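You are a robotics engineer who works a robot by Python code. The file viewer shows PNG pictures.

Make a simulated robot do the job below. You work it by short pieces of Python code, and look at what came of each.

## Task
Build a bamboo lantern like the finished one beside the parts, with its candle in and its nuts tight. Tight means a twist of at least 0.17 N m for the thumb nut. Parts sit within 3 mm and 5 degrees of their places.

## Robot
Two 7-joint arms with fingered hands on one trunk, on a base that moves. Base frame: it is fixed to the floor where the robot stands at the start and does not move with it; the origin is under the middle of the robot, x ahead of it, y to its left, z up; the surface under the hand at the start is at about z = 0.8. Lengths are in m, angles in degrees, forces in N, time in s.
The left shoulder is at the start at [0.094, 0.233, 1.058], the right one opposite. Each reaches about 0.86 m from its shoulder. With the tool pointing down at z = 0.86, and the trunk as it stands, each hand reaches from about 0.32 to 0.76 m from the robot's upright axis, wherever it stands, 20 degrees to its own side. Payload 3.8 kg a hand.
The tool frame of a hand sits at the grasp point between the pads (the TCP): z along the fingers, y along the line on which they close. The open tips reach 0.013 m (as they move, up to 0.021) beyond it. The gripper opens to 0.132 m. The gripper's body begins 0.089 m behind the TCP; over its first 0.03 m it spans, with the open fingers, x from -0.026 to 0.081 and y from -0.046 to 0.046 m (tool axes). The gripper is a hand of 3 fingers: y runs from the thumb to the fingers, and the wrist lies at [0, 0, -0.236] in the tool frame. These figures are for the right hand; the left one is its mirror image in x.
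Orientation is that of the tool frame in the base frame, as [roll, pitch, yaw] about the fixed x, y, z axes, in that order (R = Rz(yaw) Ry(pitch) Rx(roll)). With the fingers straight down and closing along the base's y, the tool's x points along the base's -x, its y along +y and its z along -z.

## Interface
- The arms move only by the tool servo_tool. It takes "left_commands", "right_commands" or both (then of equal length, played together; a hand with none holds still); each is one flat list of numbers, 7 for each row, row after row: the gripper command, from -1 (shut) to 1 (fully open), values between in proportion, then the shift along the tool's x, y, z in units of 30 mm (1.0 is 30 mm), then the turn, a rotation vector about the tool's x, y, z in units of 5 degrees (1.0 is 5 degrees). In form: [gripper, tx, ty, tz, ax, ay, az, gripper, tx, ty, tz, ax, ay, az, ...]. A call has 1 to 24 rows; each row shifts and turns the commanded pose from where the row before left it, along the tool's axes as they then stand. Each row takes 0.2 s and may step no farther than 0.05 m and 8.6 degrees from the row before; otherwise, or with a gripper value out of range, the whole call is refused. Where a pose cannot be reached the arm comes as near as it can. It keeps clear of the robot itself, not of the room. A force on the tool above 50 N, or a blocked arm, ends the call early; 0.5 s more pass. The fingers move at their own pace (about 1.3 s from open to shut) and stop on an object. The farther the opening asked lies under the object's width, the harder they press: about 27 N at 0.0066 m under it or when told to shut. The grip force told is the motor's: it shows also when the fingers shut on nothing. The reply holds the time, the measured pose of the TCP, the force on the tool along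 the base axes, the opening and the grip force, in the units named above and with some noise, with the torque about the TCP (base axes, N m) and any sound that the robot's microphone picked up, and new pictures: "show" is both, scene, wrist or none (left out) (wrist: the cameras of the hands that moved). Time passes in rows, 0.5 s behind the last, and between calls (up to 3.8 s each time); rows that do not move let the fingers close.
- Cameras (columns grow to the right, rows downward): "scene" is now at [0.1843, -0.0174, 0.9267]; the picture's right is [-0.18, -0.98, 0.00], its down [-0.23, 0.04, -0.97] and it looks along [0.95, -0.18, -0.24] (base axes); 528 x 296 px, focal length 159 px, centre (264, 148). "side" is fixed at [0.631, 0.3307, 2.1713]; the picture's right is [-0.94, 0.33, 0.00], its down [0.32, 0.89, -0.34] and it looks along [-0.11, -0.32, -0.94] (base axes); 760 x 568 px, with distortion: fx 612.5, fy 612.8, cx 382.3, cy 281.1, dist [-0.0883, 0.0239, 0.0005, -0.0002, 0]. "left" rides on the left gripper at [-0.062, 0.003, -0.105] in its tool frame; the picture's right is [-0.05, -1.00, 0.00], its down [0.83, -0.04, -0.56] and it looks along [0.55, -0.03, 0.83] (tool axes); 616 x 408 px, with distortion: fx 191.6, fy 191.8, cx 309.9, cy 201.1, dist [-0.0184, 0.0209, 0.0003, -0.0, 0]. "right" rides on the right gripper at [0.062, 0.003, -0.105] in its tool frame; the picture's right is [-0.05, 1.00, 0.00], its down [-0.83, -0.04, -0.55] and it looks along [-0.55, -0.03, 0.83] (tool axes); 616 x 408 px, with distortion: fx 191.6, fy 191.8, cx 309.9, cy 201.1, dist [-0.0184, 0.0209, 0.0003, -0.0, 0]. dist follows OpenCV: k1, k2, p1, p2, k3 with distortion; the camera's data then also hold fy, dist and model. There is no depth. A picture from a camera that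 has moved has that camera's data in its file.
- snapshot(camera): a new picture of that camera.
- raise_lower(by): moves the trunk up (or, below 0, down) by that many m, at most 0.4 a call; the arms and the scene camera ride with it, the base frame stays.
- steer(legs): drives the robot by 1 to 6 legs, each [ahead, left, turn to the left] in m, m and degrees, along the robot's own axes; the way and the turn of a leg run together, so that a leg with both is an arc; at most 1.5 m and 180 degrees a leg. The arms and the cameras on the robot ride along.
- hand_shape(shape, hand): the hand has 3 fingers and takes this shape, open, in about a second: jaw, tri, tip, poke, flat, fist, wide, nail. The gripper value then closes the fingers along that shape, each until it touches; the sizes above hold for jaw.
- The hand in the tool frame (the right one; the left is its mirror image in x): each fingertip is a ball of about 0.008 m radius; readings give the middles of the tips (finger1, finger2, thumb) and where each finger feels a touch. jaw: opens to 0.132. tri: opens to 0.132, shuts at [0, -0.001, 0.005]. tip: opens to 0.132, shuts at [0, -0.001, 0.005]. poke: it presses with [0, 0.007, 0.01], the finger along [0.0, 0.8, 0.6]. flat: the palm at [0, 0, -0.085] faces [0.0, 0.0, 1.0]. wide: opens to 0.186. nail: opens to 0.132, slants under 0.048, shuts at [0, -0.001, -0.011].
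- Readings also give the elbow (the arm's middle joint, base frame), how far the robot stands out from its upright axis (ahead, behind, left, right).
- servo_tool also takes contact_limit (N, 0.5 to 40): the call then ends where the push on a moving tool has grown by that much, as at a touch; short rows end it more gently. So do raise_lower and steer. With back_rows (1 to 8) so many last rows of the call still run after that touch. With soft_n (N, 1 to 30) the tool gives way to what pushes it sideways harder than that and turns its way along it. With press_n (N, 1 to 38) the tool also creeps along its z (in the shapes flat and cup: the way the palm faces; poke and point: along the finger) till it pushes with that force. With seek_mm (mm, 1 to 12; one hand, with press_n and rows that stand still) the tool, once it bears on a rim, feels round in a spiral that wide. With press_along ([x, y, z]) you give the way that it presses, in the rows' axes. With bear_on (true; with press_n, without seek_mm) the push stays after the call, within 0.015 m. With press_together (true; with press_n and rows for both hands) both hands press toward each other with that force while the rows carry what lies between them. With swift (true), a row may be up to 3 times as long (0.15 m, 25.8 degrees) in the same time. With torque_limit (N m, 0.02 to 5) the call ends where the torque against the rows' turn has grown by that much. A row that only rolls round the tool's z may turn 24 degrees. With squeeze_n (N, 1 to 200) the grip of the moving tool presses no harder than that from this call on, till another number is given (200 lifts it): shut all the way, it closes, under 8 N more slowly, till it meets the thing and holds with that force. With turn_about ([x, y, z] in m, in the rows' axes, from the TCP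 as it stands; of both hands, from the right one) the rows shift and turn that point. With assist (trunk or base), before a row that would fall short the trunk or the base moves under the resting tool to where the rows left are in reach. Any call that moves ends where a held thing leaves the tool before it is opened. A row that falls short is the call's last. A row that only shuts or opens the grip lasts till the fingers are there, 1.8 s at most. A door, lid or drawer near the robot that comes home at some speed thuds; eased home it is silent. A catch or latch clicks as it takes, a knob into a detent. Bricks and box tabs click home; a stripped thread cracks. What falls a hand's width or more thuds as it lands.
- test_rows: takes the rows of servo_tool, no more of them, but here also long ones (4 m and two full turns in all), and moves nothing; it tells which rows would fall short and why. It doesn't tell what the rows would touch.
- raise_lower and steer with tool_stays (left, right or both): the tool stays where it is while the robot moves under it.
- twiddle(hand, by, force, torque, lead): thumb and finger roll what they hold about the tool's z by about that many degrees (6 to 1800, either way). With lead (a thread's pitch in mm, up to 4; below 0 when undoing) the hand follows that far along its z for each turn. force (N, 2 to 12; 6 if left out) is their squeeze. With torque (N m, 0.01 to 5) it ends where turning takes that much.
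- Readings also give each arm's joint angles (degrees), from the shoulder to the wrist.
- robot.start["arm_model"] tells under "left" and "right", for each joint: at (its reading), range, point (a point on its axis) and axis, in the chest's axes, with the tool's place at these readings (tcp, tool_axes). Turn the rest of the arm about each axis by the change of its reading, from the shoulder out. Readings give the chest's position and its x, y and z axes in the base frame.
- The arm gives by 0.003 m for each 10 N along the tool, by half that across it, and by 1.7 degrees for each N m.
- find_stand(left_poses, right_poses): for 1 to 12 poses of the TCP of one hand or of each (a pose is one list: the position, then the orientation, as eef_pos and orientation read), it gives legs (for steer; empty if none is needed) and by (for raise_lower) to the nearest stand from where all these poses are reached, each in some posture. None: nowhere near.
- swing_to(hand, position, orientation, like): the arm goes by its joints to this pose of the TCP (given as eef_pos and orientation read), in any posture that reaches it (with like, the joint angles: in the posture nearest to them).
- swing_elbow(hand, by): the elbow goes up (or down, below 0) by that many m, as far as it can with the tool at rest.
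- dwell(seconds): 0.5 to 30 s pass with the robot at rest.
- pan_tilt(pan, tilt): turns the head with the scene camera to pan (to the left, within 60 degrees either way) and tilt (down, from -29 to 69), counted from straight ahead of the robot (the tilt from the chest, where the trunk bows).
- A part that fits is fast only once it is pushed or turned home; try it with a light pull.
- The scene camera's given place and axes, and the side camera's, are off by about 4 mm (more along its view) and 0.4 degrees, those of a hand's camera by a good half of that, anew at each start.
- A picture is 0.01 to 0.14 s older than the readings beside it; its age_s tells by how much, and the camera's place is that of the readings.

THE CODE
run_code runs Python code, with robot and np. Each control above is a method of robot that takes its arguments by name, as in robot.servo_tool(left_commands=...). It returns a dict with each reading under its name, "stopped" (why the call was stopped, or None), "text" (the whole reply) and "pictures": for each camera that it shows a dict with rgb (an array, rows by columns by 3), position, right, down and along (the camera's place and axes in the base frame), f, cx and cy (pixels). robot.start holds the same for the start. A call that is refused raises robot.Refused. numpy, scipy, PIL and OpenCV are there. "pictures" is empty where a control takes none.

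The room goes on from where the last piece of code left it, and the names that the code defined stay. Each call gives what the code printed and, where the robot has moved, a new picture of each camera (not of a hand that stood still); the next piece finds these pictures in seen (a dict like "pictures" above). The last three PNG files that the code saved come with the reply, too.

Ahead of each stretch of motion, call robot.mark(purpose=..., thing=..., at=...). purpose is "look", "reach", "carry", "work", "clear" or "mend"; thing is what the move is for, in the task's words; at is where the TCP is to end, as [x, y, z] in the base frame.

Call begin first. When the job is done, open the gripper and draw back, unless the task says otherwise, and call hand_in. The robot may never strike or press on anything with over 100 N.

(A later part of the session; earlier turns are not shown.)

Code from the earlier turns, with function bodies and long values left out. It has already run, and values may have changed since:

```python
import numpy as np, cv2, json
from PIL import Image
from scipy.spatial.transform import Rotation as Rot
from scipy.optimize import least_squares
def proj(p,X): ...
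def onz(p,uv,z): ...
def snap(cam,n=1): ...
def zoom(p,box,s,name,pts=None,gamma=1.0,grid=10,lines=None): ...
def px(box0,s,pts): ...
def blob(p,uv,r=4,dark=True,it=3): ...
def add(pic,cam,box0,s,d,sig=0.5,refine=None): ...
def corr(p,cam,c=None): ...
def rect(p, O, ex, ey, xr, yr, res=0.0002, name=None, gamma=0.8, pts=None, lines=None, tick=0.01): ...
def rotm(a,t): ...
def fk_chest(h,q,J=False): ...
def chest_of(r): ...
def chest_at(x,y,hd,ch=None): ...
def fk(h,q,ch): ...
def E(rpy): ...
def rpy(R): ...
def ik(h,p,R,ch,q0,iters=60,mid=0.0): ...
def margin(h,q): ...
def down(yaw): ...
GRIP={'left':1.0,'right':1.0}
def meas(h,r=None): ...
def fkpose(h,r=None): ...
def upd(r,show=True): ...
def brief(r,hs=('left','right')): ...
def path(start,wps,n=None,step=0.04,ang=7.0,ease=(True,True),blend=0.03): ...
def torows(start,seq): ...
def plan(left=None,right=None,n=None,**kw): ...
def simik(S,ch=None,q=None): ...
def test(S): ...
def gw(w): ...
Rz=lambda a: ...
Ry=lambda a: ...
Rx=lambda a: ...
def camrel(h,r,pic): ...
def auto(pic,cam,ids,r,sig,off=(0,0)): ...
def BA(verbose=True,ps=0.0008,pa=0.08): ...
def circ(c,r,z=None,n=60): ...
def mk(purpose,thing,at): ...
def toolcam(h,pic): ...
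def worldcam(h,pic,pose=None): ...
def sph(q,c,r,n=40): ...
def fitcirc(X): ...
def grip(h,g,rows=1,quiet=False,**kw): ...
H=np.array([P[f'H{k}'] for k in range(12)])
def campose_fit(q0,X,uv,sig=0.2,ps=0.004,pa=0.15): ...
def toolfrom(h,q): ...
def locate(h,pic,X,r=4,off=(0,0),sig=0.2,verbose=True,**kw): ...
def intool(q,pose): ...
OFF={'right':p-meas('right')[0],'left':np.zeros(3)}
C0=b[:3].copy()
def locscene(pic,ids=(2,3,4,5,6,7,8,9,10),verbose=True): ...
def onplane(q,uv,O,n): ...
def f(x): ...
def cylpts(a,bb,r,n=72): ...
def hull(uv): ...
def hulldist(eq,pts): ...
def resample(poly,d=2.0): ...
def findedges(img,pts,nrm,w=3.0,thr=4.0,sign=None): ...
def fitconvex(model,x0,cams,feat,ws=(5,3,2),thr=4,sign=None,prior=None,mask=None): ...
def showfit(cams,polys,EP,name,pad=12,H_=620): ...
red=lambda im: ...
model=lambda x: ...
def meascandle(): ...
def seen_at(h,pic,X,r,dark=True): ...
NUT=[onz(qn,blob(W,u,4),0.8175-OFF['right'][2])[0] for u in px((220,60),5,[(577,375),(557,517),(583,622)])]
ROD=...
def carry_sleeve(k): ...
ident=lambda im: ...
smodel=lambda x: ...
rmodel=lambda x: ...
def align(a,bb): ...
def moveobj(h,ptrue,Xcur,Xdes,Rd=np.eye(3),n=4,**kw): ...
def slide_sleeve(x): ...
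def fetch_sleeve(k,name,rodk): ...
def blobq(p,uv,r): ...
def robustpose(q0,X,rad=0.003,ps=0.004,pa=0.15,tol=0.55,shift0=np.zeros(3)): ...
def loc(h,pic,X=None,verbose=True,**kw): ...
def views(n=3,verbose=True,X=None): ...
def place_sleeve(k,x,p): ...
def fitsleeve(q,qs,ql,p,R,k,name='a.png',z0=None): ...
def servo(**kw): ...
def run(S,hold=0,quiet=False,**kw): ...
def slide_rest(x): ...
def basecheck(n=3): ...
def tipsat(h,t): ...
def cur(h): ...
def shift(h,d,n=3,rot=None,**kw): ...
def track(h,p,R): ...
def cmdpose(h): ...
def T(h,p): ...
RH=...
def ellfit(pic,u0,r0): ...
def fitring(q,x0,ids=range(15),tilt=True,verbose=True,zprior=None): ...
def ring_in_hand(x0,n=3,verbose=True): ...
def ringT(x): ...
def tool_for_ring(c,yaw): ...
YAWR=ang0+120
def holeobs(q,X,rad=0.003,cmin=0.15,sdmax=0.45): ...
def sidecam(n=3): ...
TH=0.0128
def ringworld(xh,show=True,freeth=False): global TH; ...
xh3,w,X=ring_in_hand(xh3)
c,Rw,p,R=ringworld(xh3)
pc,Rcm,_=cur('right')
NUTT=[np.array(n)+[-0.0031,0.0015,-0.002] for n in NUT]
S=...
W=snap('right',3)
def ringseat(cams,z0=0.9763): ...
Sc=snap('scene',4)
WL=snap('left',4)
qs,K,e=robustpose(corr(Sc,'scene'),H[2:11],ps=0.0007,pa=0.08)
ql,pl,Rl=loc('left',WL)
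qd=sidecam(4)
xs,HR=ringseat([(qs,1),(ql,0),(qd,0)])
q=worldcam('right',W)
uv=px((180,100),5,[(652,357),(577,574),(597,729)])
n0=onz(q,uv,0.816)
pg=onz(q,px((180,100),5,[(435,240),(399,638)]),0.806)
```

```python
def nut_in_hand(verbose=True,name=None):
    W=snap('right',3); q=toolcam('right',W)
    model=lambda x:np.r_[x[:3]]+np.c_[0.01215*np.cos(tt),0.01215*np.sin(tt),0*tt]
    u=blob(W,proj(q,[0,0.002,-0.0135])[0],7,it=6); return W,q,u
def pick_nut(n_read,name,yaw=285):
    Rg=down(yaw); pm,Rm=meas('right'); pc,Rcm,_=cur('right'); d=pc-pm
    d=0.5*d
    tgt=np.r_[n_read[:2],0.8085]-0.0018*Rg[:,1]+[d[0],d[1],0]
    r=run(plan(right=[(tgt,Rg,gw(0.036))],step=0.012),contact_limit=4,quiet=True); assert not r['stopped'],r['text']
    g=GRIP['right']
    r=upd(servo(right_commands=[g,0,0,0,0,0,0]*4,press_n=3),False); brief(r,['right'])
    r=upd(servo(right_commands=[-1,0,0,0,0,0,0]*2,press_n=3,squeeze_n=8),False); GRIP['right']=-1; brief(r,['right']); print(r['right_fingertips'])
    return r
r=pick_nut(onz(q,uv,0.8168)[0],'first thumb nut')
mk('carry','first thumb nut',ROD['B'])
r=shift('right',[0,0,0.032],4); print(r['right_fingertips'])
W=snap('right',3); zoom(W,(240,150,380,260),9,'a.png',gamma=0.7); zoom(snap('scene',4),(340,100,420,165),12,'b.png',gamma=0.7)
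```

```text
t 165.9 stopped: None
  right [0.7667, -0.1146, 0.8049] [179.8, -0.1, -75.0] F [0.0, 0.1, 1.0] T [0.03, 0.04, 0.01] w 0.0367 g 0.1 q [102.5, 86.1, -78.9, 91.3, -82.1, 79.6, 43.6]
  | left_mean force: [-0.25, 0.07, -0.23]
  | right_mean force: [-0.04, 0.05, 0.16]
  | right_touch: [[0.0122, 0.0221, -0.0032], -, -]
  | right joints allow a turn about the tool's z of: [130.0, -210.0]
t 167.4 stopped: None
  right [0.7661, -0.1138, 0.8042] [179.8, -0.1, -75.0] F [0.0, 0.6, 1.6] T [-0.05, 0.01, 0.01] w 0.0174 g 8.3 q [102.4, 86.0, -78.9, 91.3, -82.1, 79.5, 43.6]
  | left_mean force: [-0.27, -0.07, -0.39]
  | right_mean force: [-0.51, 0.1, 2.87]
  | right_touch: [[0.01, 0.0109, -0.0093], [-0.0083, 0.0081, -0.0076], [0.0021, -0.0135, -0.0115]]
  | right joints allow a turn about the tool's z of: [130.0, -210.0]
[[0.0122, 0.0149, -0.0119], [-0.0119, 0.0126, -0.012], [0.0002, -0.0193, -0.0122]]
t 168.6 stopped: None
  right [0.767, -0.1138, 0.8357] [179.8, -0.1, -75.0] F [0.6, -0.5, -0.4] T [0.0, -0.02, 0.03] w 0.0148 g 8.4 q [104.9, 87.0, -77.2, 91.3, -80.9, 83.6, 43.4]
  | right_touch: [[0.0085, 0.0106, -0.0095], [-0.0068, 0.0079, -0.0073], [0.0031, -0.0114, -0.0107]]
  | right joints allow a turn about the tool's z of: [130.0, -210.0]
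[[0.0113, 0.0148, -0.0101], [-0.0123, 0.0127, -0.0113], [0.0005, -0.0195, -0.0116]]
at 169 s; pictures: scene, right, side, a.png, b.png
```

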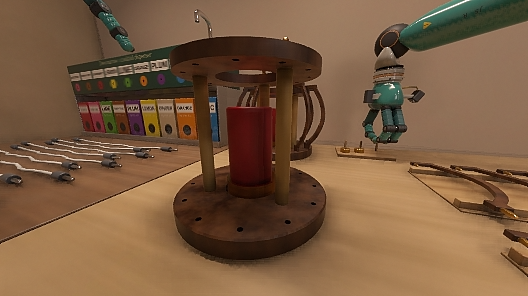

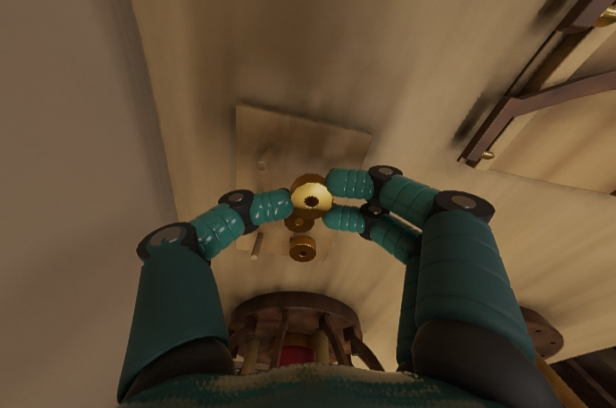

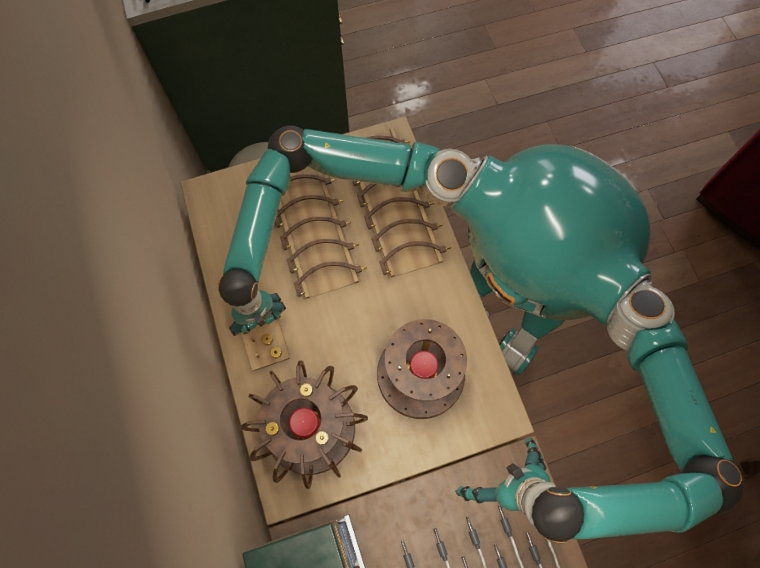

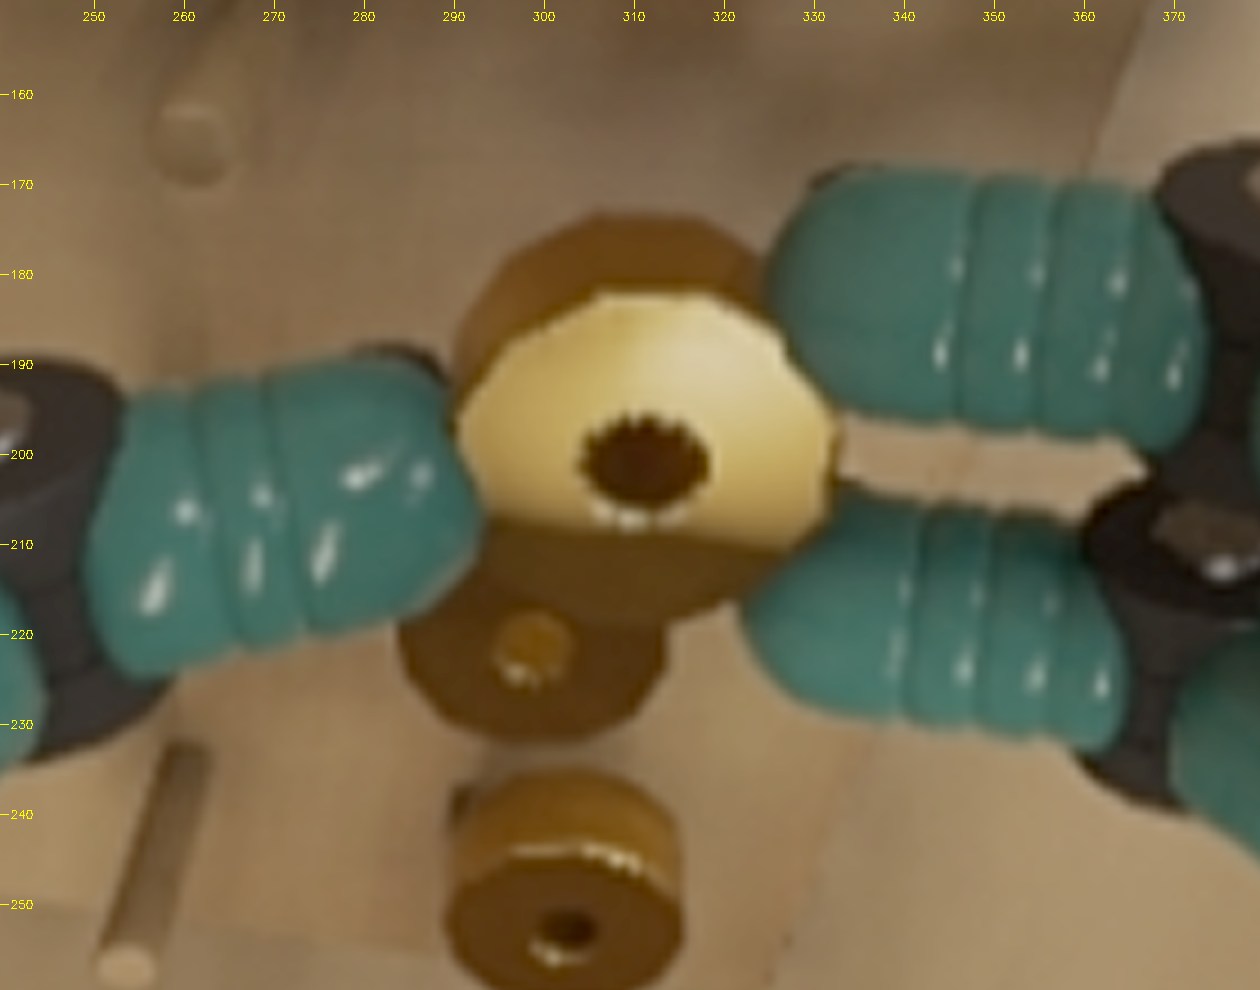

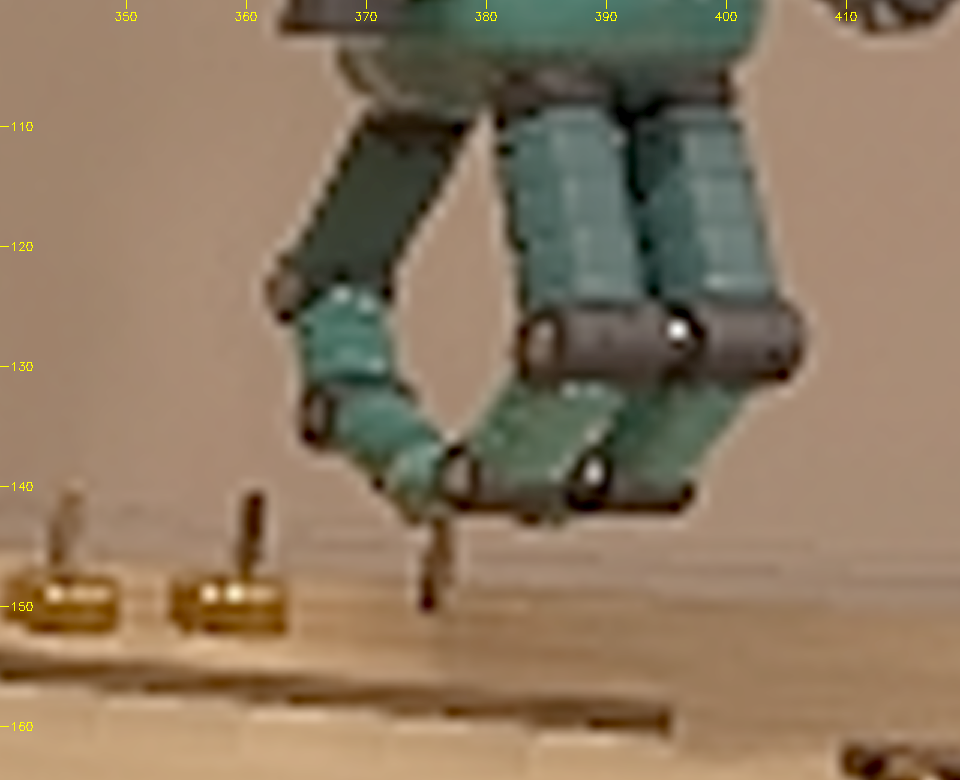

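```python
def nutpos(W,zt=-0.0127):
    q=toolcam('right',W); u0=proj(q,[0.0005,0.0005,zt])[0]; u=blob(W,u0,9,it=8); u2,r2=ellfit(W,u,6.0)
    if r2>0 and np.linalg.norm(u2-u)<1.5: u=0.5*(u+u2)
    return onz(q,u,zt)[0],u
nT,u=nutpos(W); print(nT,u)
def carry_nut(k,gap=0.025,yaw=290):
    Rg=down(yaw); end=ROD[k]+[0,0,0.010+gap]-Rg@nT; pc,Rcm,_=cur('right')
    S=plan(right=[(pc+[-0.02,0.005,0.07],None),(T('right',[0.59,0.0,1.03]),down(288)),(T('right',end+[0,0,0.018]),Rg),(T('right',end),Rg)],step=0.028,blend=0.04); t=test(S)
    assert 'every row is in reach' in t['text']; return run(S,hold=2)
r=carry_nut('B')
W=snap('right',3); q,p,R=loc('right',W,HR[:12]); track('right',p,R); nT,u=nutpos(W); print(nT,u)
zoom(q,(130,0,490,260),4,'a.png',proj(q,np.r_[HR[:12],[ROD[k] for k in 'ABC']]),gamma=0.7)
```

```text
[-0.0016 -0.0009 -0.0127] [310.999 203.498]
  test: every row is in reach
right fingertips at the last pose, as now bent (base frame): [[0.428, 0.146, 1.021], [0.422, 0.169, 1.022], [0.456, 0.169, 1.023]]
t 173.5 stopped: None
  right [0.4389, 0.1626, 1.0094] [-179.8, -0.1, -70.2] F [0.7, -0.6, 0.5] T [0.01, -0.01, 0.01] w 0.0149 g 7.7 q [137.7, 43.5, -70.4, 103.0, -65.1, 97.0, 103.1]
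  | left_mean force: [0.44, 0.0, 0.32]
  | right_mean force: [-0.04, 0.15, -0.09]
  | right_touch: [[0.0096, 0.0096, -0.0096], [-0.0068, 0.0079, -0.0062], [0.0016, -0.0128, -0.011]]
  | right joints allow a turn about the tool's z of: [90.0, -280.0]
  right true-read [-2.  -1.4  0.6] [ 0.03 -0.08  0.03] n 5 maxres 0.22
  true-cmd mm [-0.92 -0.82 -1.37] [ 0.   -0.3  -0.17]
[-0.0003 -0.0011 -0.0127] [310.5891 201.5099]
at 174 s; pictures: scene, right, side, a.png
```

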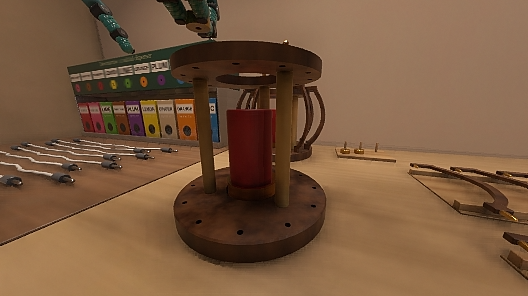

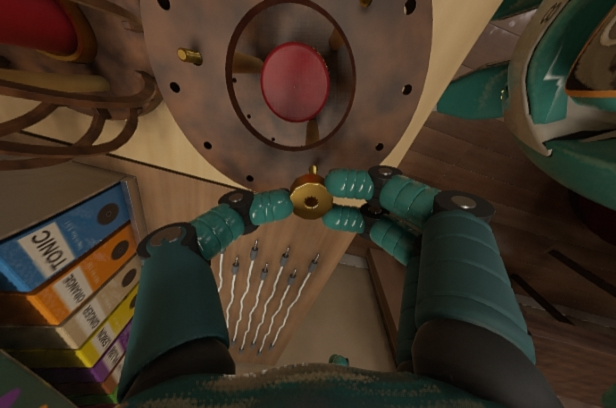

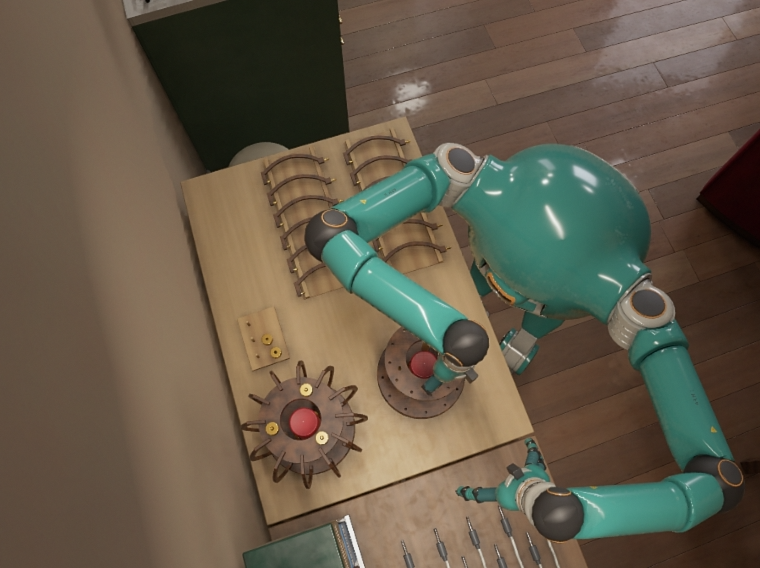

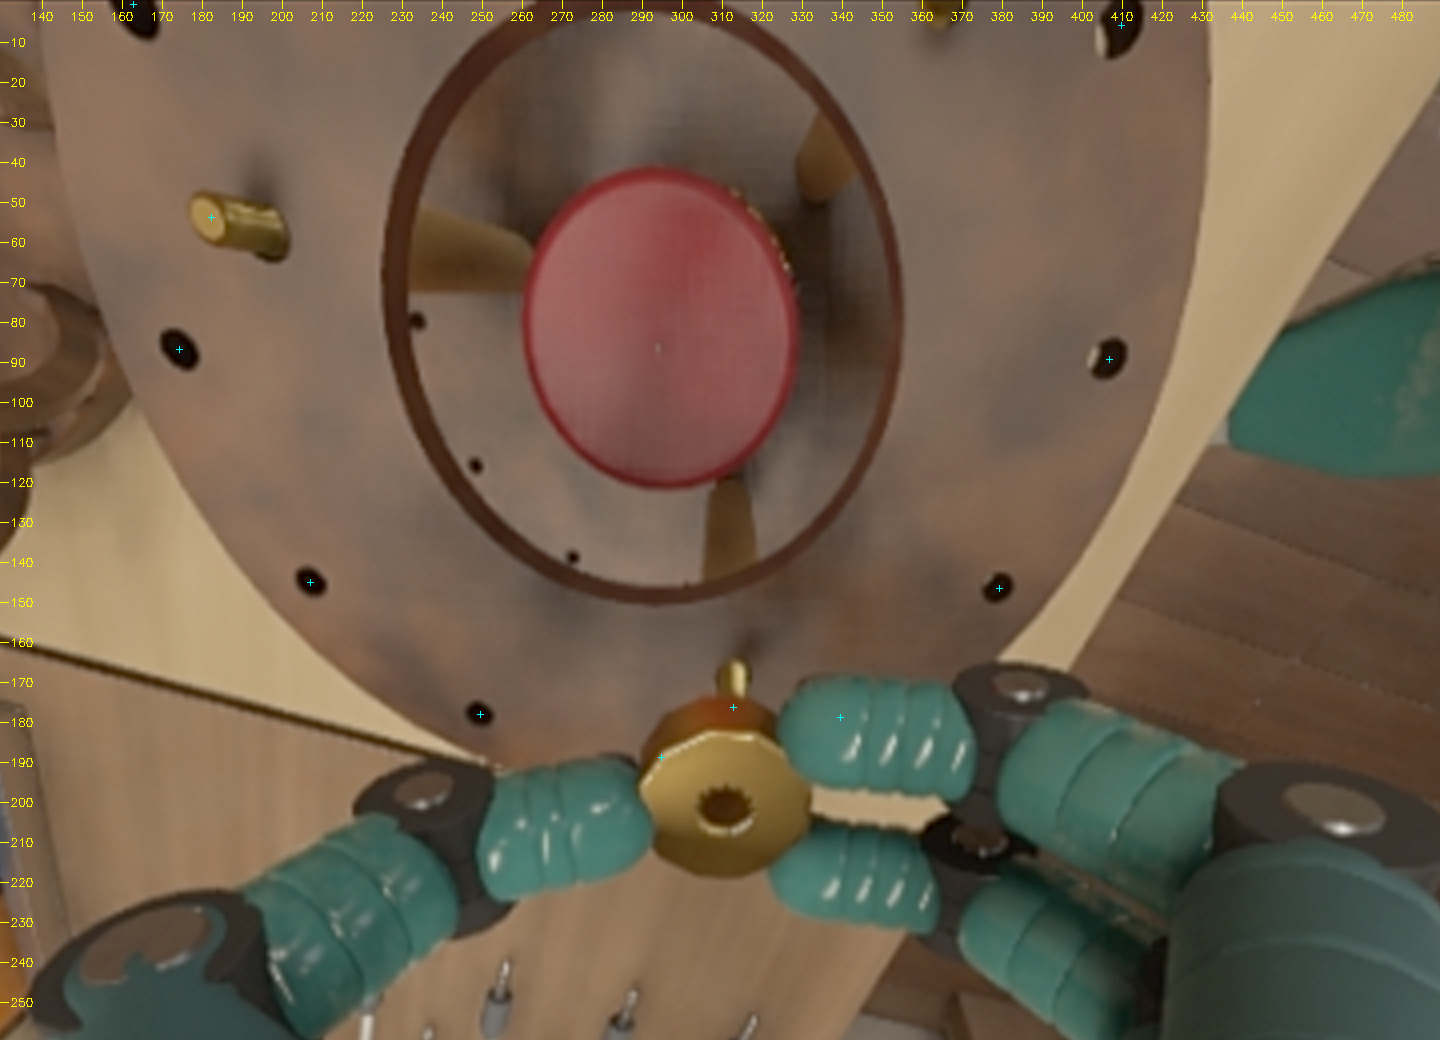

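```python
Sc=snap('scene',4); WL=snap('left',4); qs,K,e=robustpose(corr(Sc,'scene'),H[2:11],ps=0.0007,pa=0.08); ql,pl,Rl=loc('left',WL,np.r_[H,HR[:12]])
def nutshow(nT,q,qs,ql,p,R,k,name='a.png'):
    top=p+R@nT; bot=top+R@[0,0,0.010]; ims=[]
    for c,w in ((q,30),(qs,26),(ql,20)):
        u=proj(c,0.5*(top+bot))[0]; cp=cylpts(bot,top,0.01215,36); rd=hull(proj(c,cylpts(ROD[k]-[0,0,0.0135],ROD[k],0.003,24)))[0]
        L=[proj(c,np.r_[cp[:36],cp[:1]]),proj(c,np.r_[cp[36:],cp[36:37]]),np.r_[rd,rd[:1]]]
        ims.append(zoom(c,(round(u[0])-w,round(u[1])-w,round(u[0])+w,round(u[1])+w),550/(2*w),None,proj(c,[top,bot]),0.6,0,L)[:549])
    Image.fromarray(np.hstack(ims)).save(name); print('nut bottom - rod tip mm',((bot-ROD[k])*1e3).round(2))
nT=onz(toolcam('right',W),[311.1,201.2],-0.0127)[0]; print(nT); nutshow(nT,q,qs,ql,p,R,'B')
```

```text
left true-read [-2.2 -2.1 -0.2] [-0.11  0.06  0.16] n 16 maxres 0.28
[-0.0001 -0.0008 -0.0127]
nut bottom - rod tip mm [ 1.55 -0.43 23.43]
at 174 s; pictures: a.png
```

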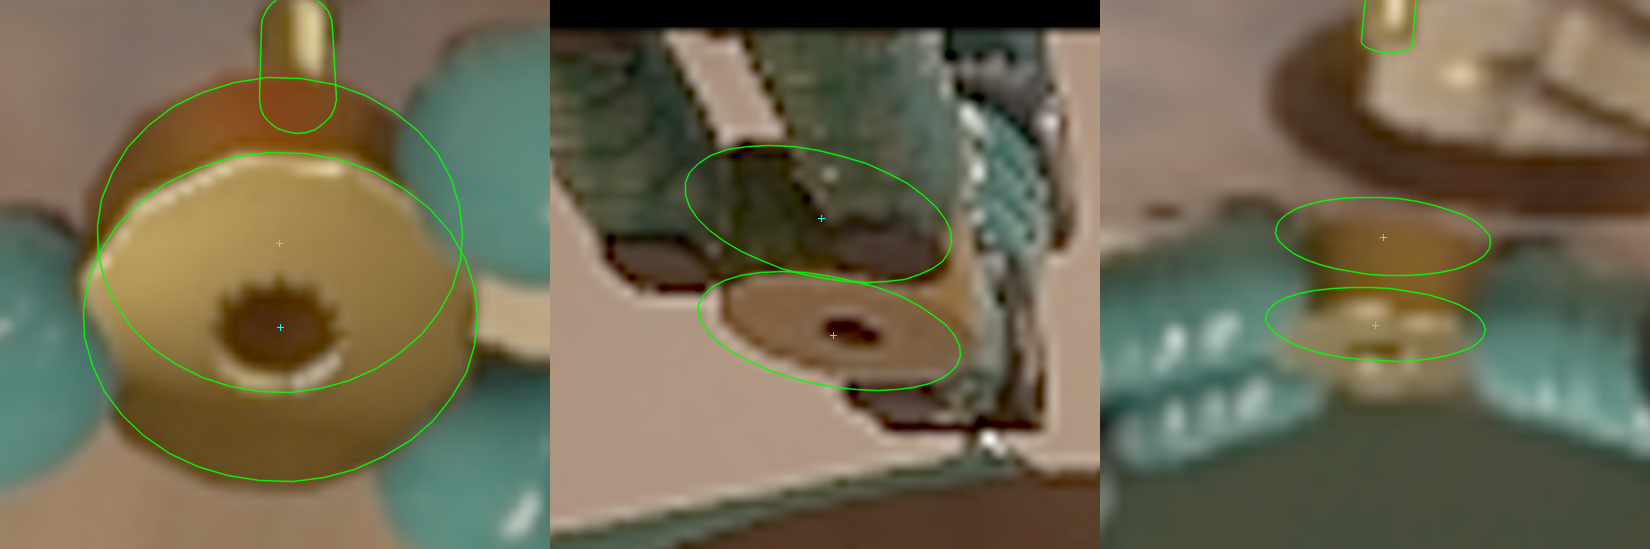

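```python
q,qs,ql,p,R=views(X=HR[:12])
nutshow(nT,q,qs,ql,p,R,'B')
print(nT,p,rpy(R))
zoom(q,(200,110,420,330),4,'b.png',None,0.7,20)
zoom(qs,(0,0,528,296),2,'c.png',None,0.7,50)
```

```text
  right true-read [-2.  -1.4  0.6] [ 0.03 -0.07  0.03] n 5 maxres 0.22
nut bottom - rod tip mm [ 1.55 -0.42 23.43]
[-0.0001 -0.0008 -0.0127] [0.4369 0.1612 1.01  ] [-179.7201   -0.0991  -70.1741]
at 174 s; pictures: a.png, b.png, c.png
```

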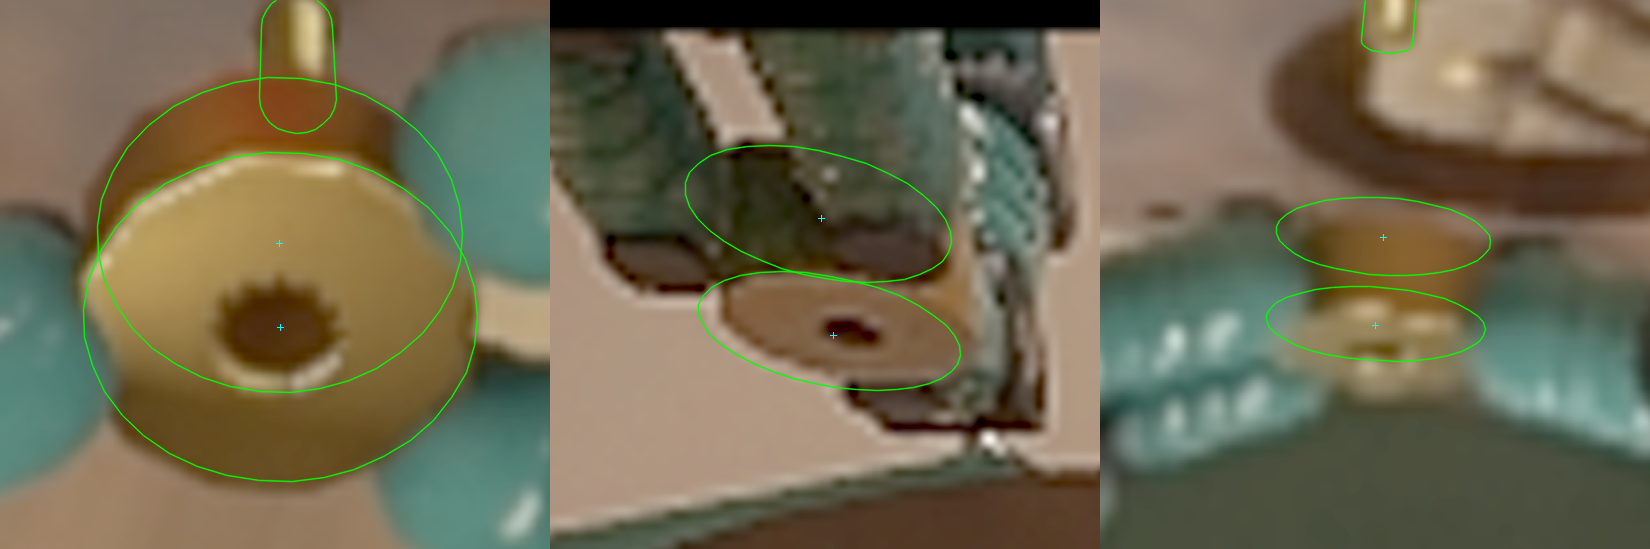

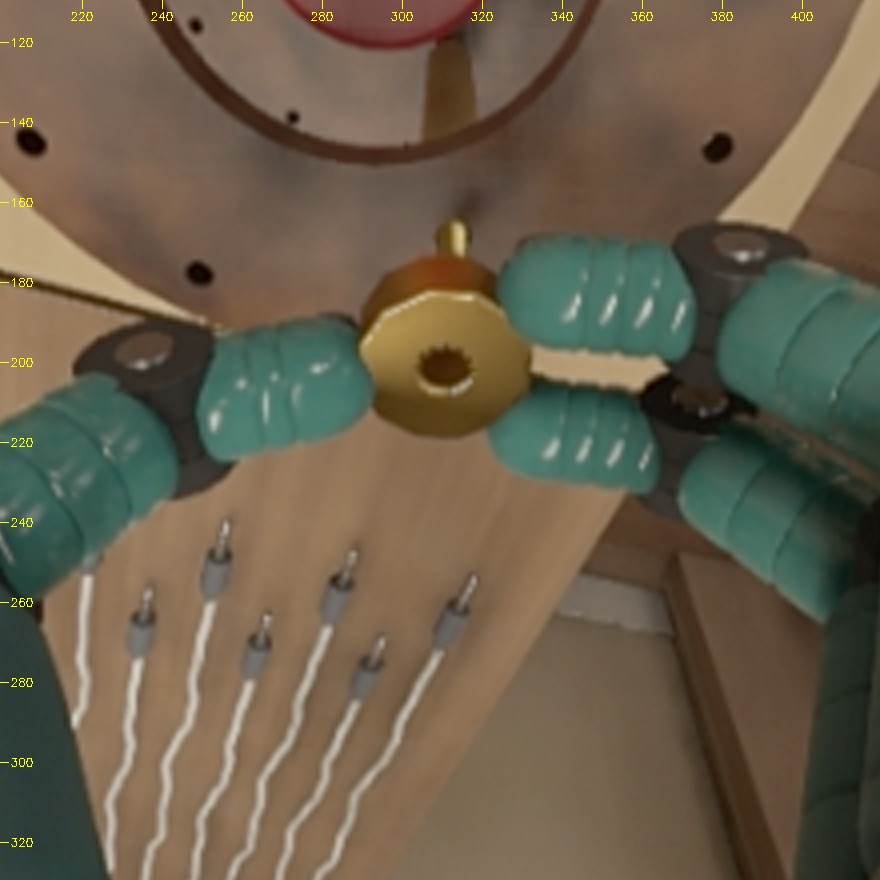

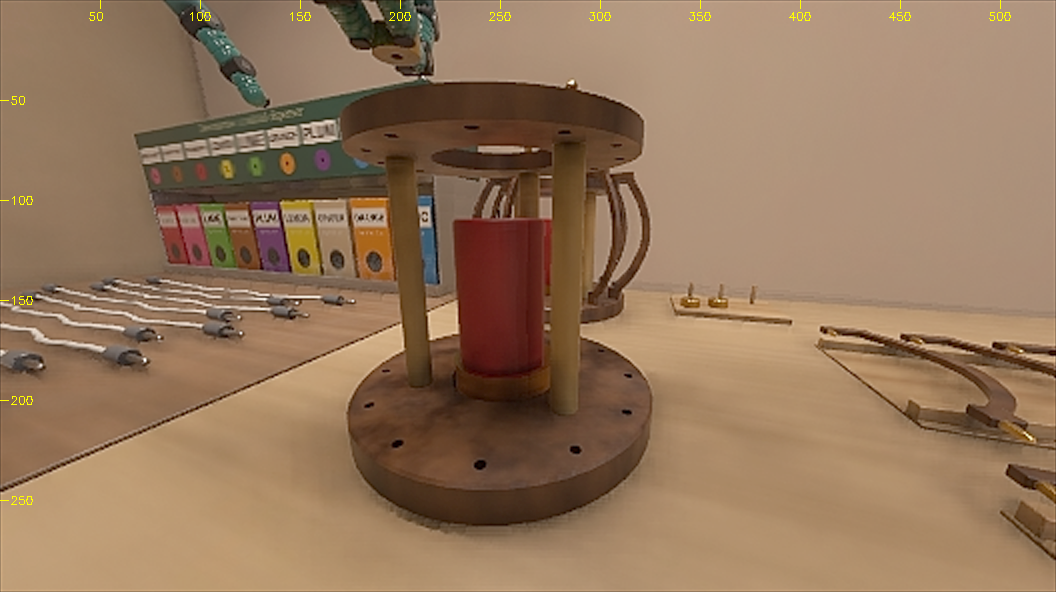

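```python
HB=HR[:12]-[0,0,TH]
zoom(qs,(160,10,340,100),8,'a.png',proj(qs,np.r_[HB,[ROD[k] for k in 'ABC']]),0.7,20)
u=proj(ql,ROD['B'])[0]
zoom(ql,(u[0]-90,u[1]-80,u[0]+90,u[1]+70),6,'b.png',proj(ql,np.r_[HR[:12],[ROD[k] for k in 'ABC']]),0.7,20)
print(ql['position'],qs['position'],q['position'])
```

```text
[0.405  0.4512 1.1208] [0.278 0.03  0.929] [0.455  0.1041 1.1131]
at 174 s; pictures: a.png, b.png
```

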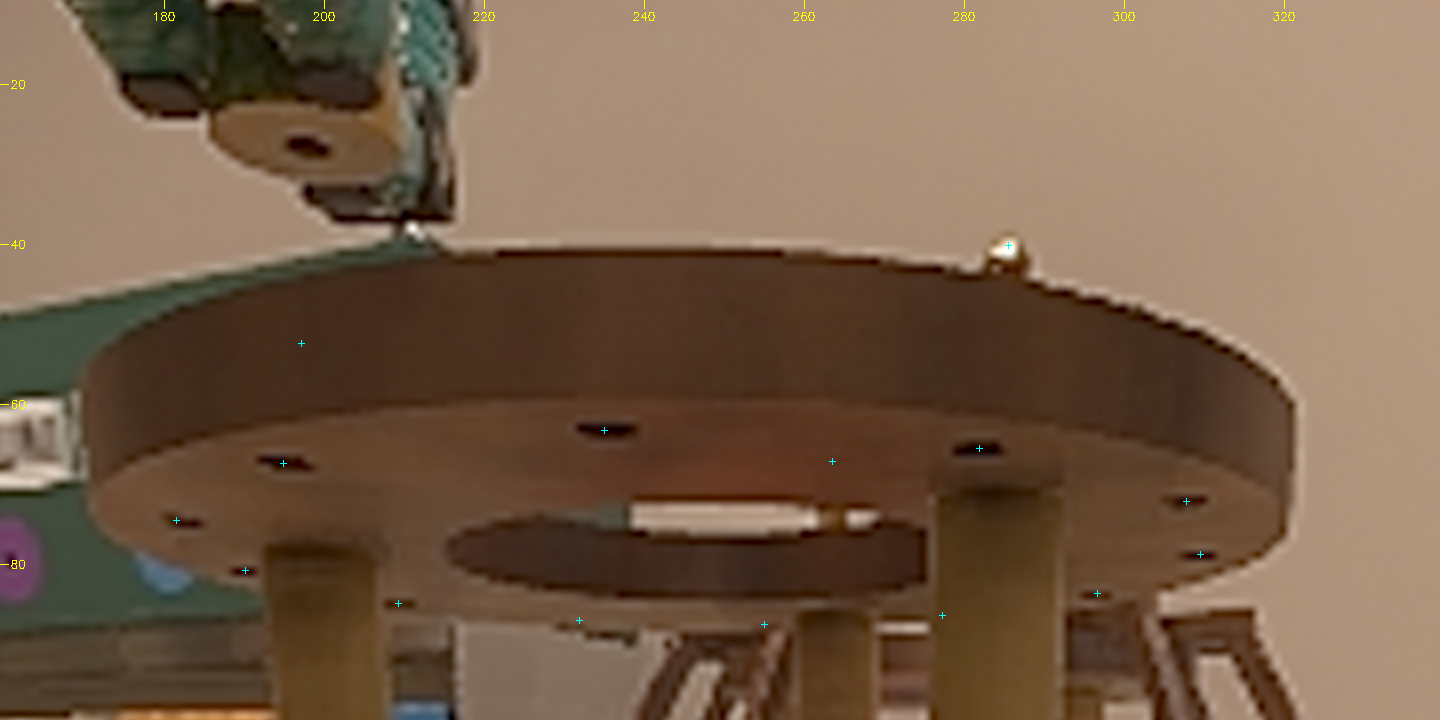

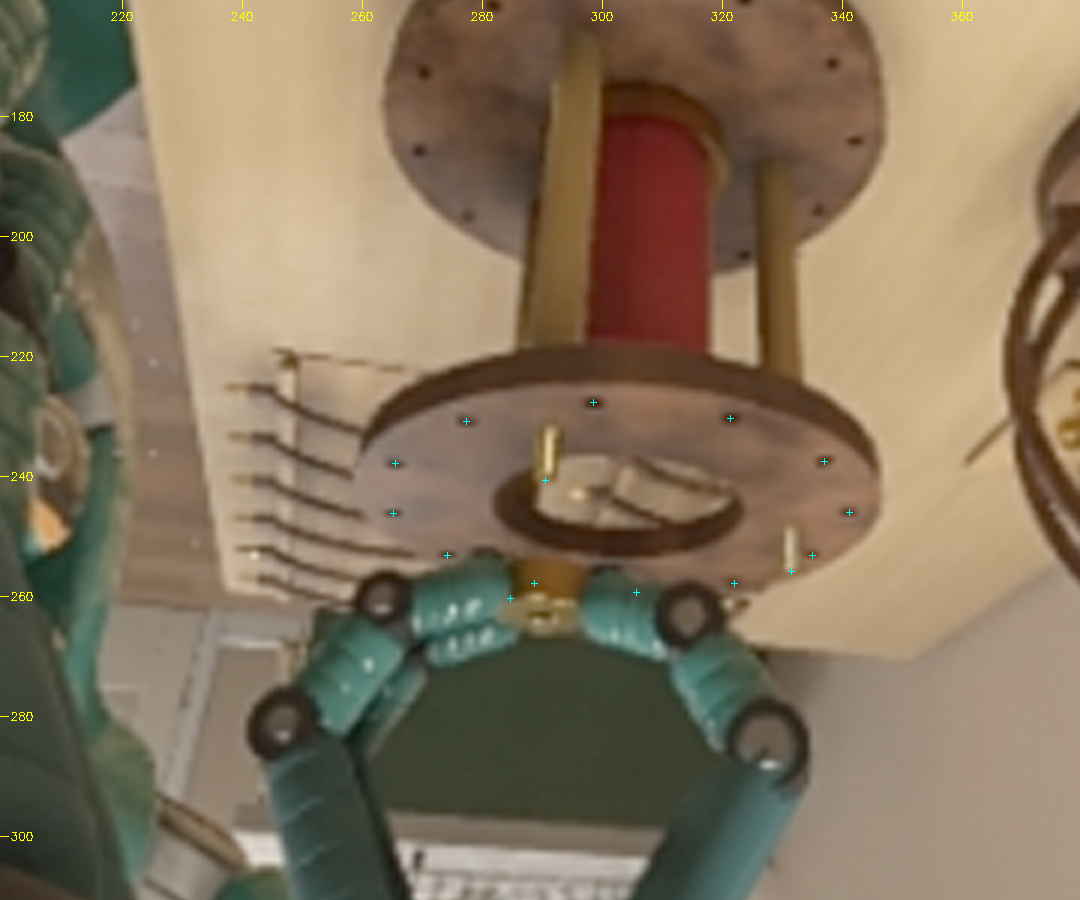

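```python
qs2,K,e=robustpose(qs,np.r_[H[2:11],HB[[1,2,3,4,5,6]]],ps=0.001,pa=0.15); print(K,e.round(2))
us=blob(qs,[197.9,27.6],2.8,it=8); ul=blob(ql,[289.9,263.1],1.8,it=8); nT0,ur=nutpos(q); print(us,ul,ur)
def f(x):
    top=p+R@x[:3]*1e-3; bot=top+R@[0,0,x[3]*1e-3]
    return np.r_[proj(q,top)[0]-ur,proj(qs2,bot)[0]-us,proj(ql,top)[0]-ul,(x[3]-10)/3]
s=least_squares(f,[0,-0.8,-12.7,10]); print(s.x.round(2),s.fun.round(2))
nT=s.x[:3]*1e-3; NH=s.x[3]*1e-3
nutshow(nT,q,qs2,ql,p,R,'B')
```

```text
[ 1  2  3  4  5  6  7 10 12] [0.14 0.06 0.04 0.05 0.09 0.05 0.06 0.19 0.19]
[197.9643  27.875 ] [290.0768 263.    ] [310.5994 201.5531]
[  1.34  -1.09 -14.98  11.68] [-0.18 -0.15 -0.21 -0.15 -0.25 -0.07  0.56]
nut bottom - rod tip mm [ 2.31 -1.63 25.71]
at 174 s; pictures: a.png
```

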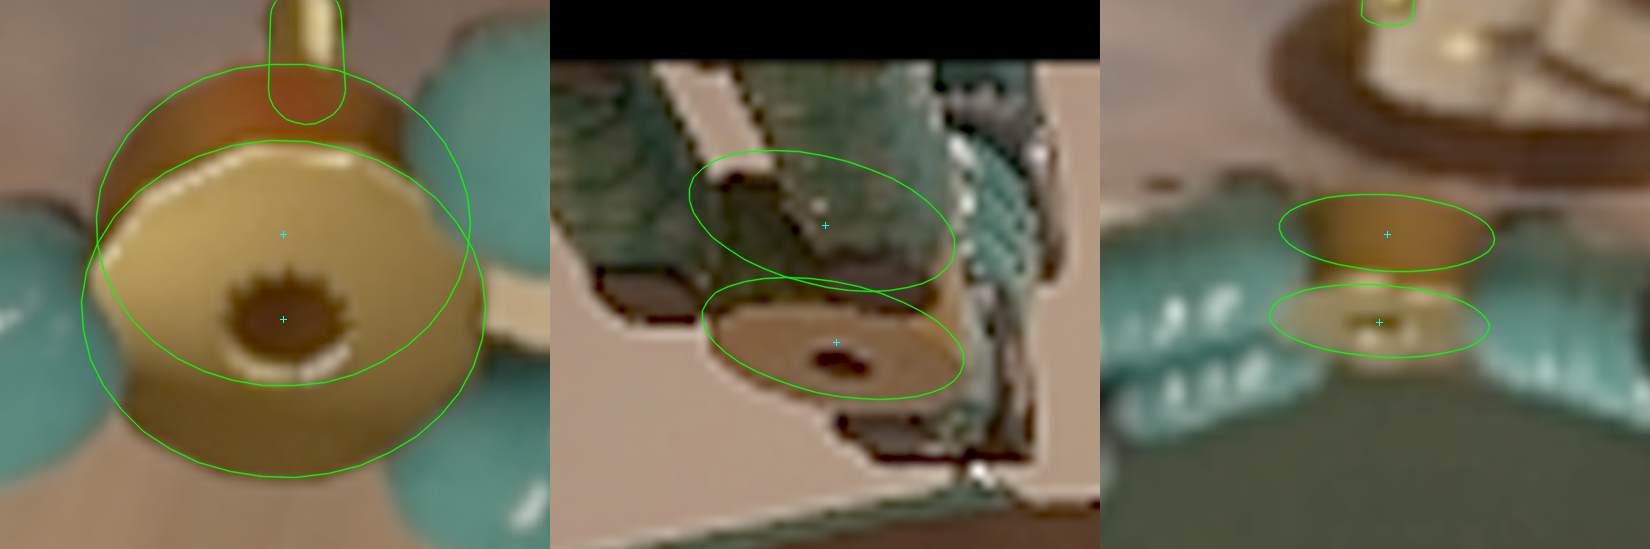

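```python
NH=0.012; nT=np.array([0.0013,-0.0011,-0.015])
def nutshow(nT,q,qs,ql,p,R,k,name='a.png'):
    top=p+R@nT; bot=top+R@[0,0,NH]; ims=[]
    for c,w in ((q,34),(qs,26),(ql,20)):
        u=proj(c,0.5*(top+bot))[0]; cp=cylpts(bot,top,0.012,36); rd=hull(proj(c,cylpts(ROD[k]-[0,0,0.0135],ROD[k],0.003,24)))[0]
        L=[proj(c,np.r_[cp[:36],cp[:1]]),proj(c,np.r_[cp[36:],cp[36:37]]),np.r_[rd,rd[:1]]]
        ims.append(zoom(c,(round(u[0])-w,round(u[1])-w,round(u[0])+w,round(u[1])+w),550/(2*w),None,proj(c,[top,bot]),0.6,0,L)[:549])
    Image.fromarray(np.hstack(ims)).save(name); print('nut bottom - rod tip mm',((bot-ROD[k])*1e3).round(2))
bot=p+R@(nT+[0,0,NH])
d=ROD['B']+[0,0,0.003]-bot; d[:2]*=0.9; print(d)
r=shift('right',d,4,hold=1)
q,qs,ql,p,R=views(X=HR[:12]); nutshow(nT,q,qs,ql,p,R,'B'); print(nutpos(q,-0.015))
```

```text
[-0.0021  0.0014 -0.0207]
t 174.6 stopped: None
  right [0.4358, 0.1629, 0.9888] [-179.8, -0.1, -70.2] F [0.4, 0.9, -0.8] T [-0.02, 0.0, -0.02] w 0.0147 g 7.9 q [136.1, 43.2, -71.4, 105.1, -66.8, 95.2, 104.4]
  | right_touch: [[0.009, 0.0085, -0.0093], [-0.0062, 0.0072, -0.0075], [0.0027, -0.0126, -0.0128]]
  | right joints allow a turn about the tool's z of: [80.0, -280.0]
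  right true-read [-1.7 -1.5  1.6] [ 0.04 -0.1   0.02] n 5 maxres 0.52
nut bottom - rod tip mm [-0.48 -1.39  4.13]
(array([ 0.0013, -0.0013, -0.015 ]), array([310.0078, 201.5182]))
at 175 s; pictures: scene, right, side, a.png
```

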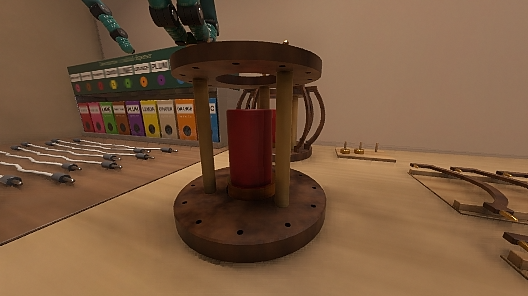

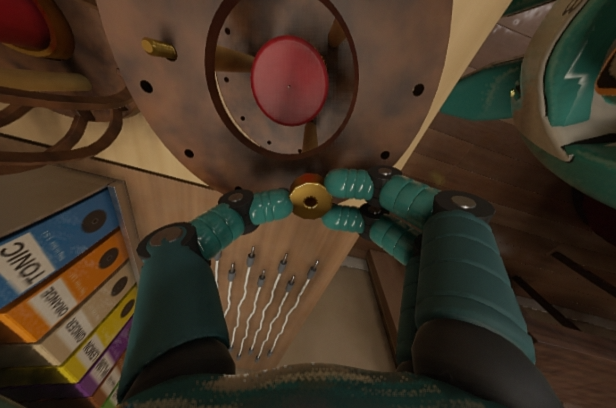

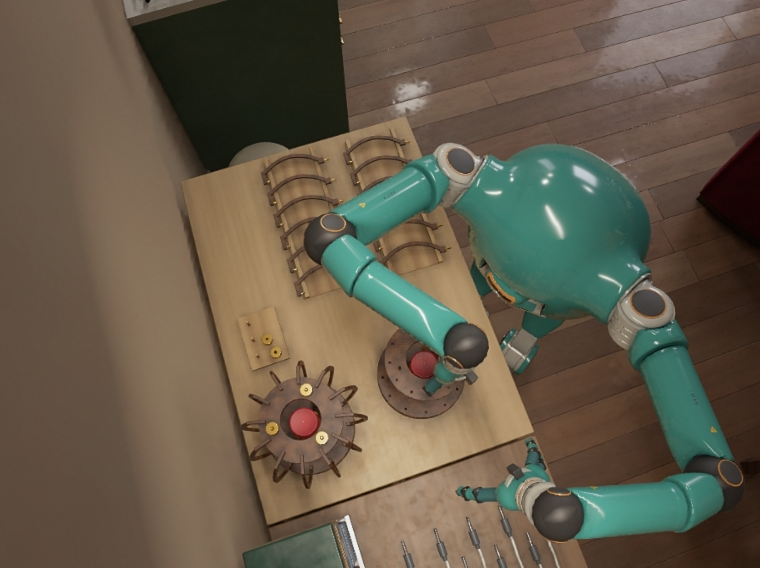

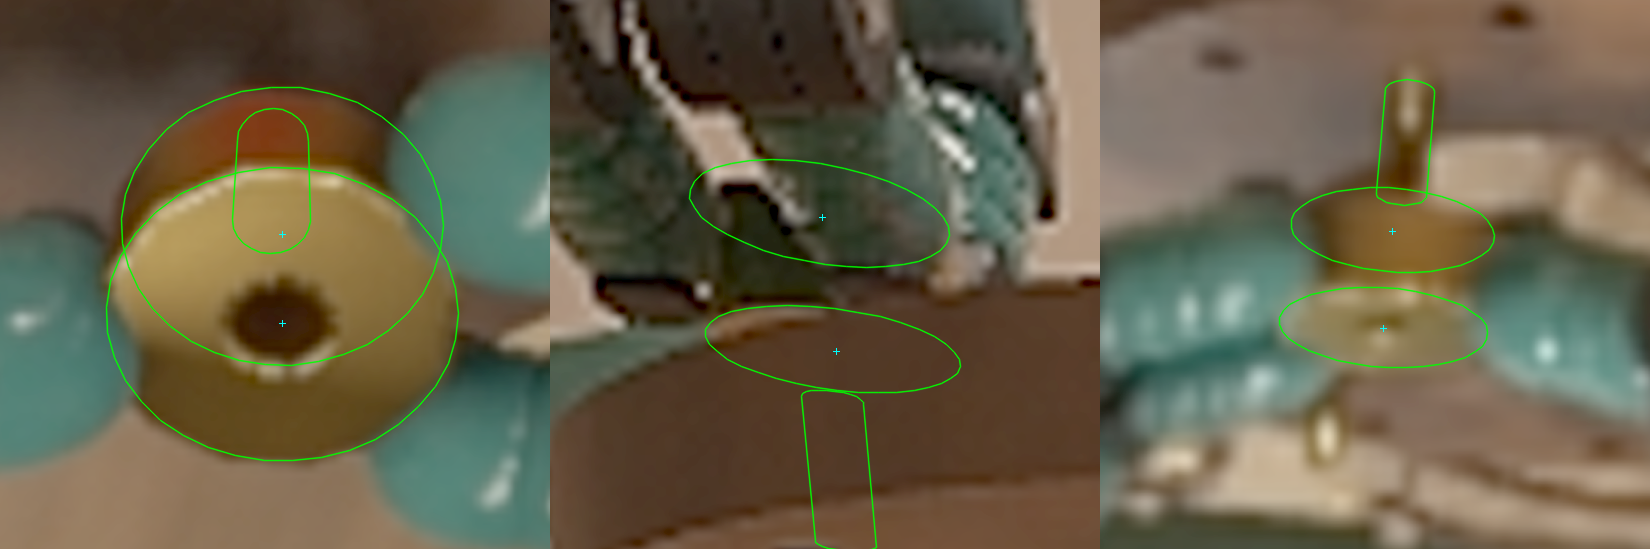

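```python
def loc2(h,W,X,verbose=True):
    q,p,R=loc(h,W,X,False); K,UV=holeobs(q,X,0.00275)
    q0=worldcam(h,W); q0['position']=q0['position']+OFF[h]
    while True:
        q,res,d=campose_fit(q0,X[K],UV,0.25,0.003,0.12); e=np.linalg.norm(res,axis=1)
        if e.max()<0.7 or len(K)<=3: break
        keep=e<e.max(); K=K[keep]; UV=UV[keep]
    p,R=toolfrom(h,q); pm,Rm=meas(h)
    if verbose: print(' ',h,'true-read',((p-pm)*1e3).round(1),np.degrees(Rot.from_matrix(R@Rm.T).as_rotvec()).round(2),K,e.round(2))
    return q,p,R
XA=np.r_[HR[:12],H]
for i in range(2):
    W=snap('right',4); q,p,R=loc2('right',W,XA); print(((p+R@(nT+[0,0,NH])-ROD['B'])*1e3).round(2)); 
zoom(q,(100,0,460,230),4,'a.png',proj(q,np.r_[XA,[ROD[k] for k in 'ABC']]),0.6,20)
track('right',p,R)
```

```text
right true-read [-1.4 -1.5  1.8] [-0.06  0.27  0.06] [ 1  2  8  9 12 13 14 23] [0.08 0.14 0.23 0.15 0.12 0.06 0.19 0.1 ]
[-0.16 -1.31  4.27]
  right true-read [-1.4 -1.5  1.8] [-0.06  0.27  0.06] [ 1  2  8  9 12 13 14 23] [0.08 0.14 0.23 0.15 0.14 0.06 0.19 0.09]
[-0.16 -1.31  4.27]
  true-cmd mm [-1.33 -1.97 -0.09] [-0.08  0.05 -0.14]
at 175 s; pictures: a.png
```

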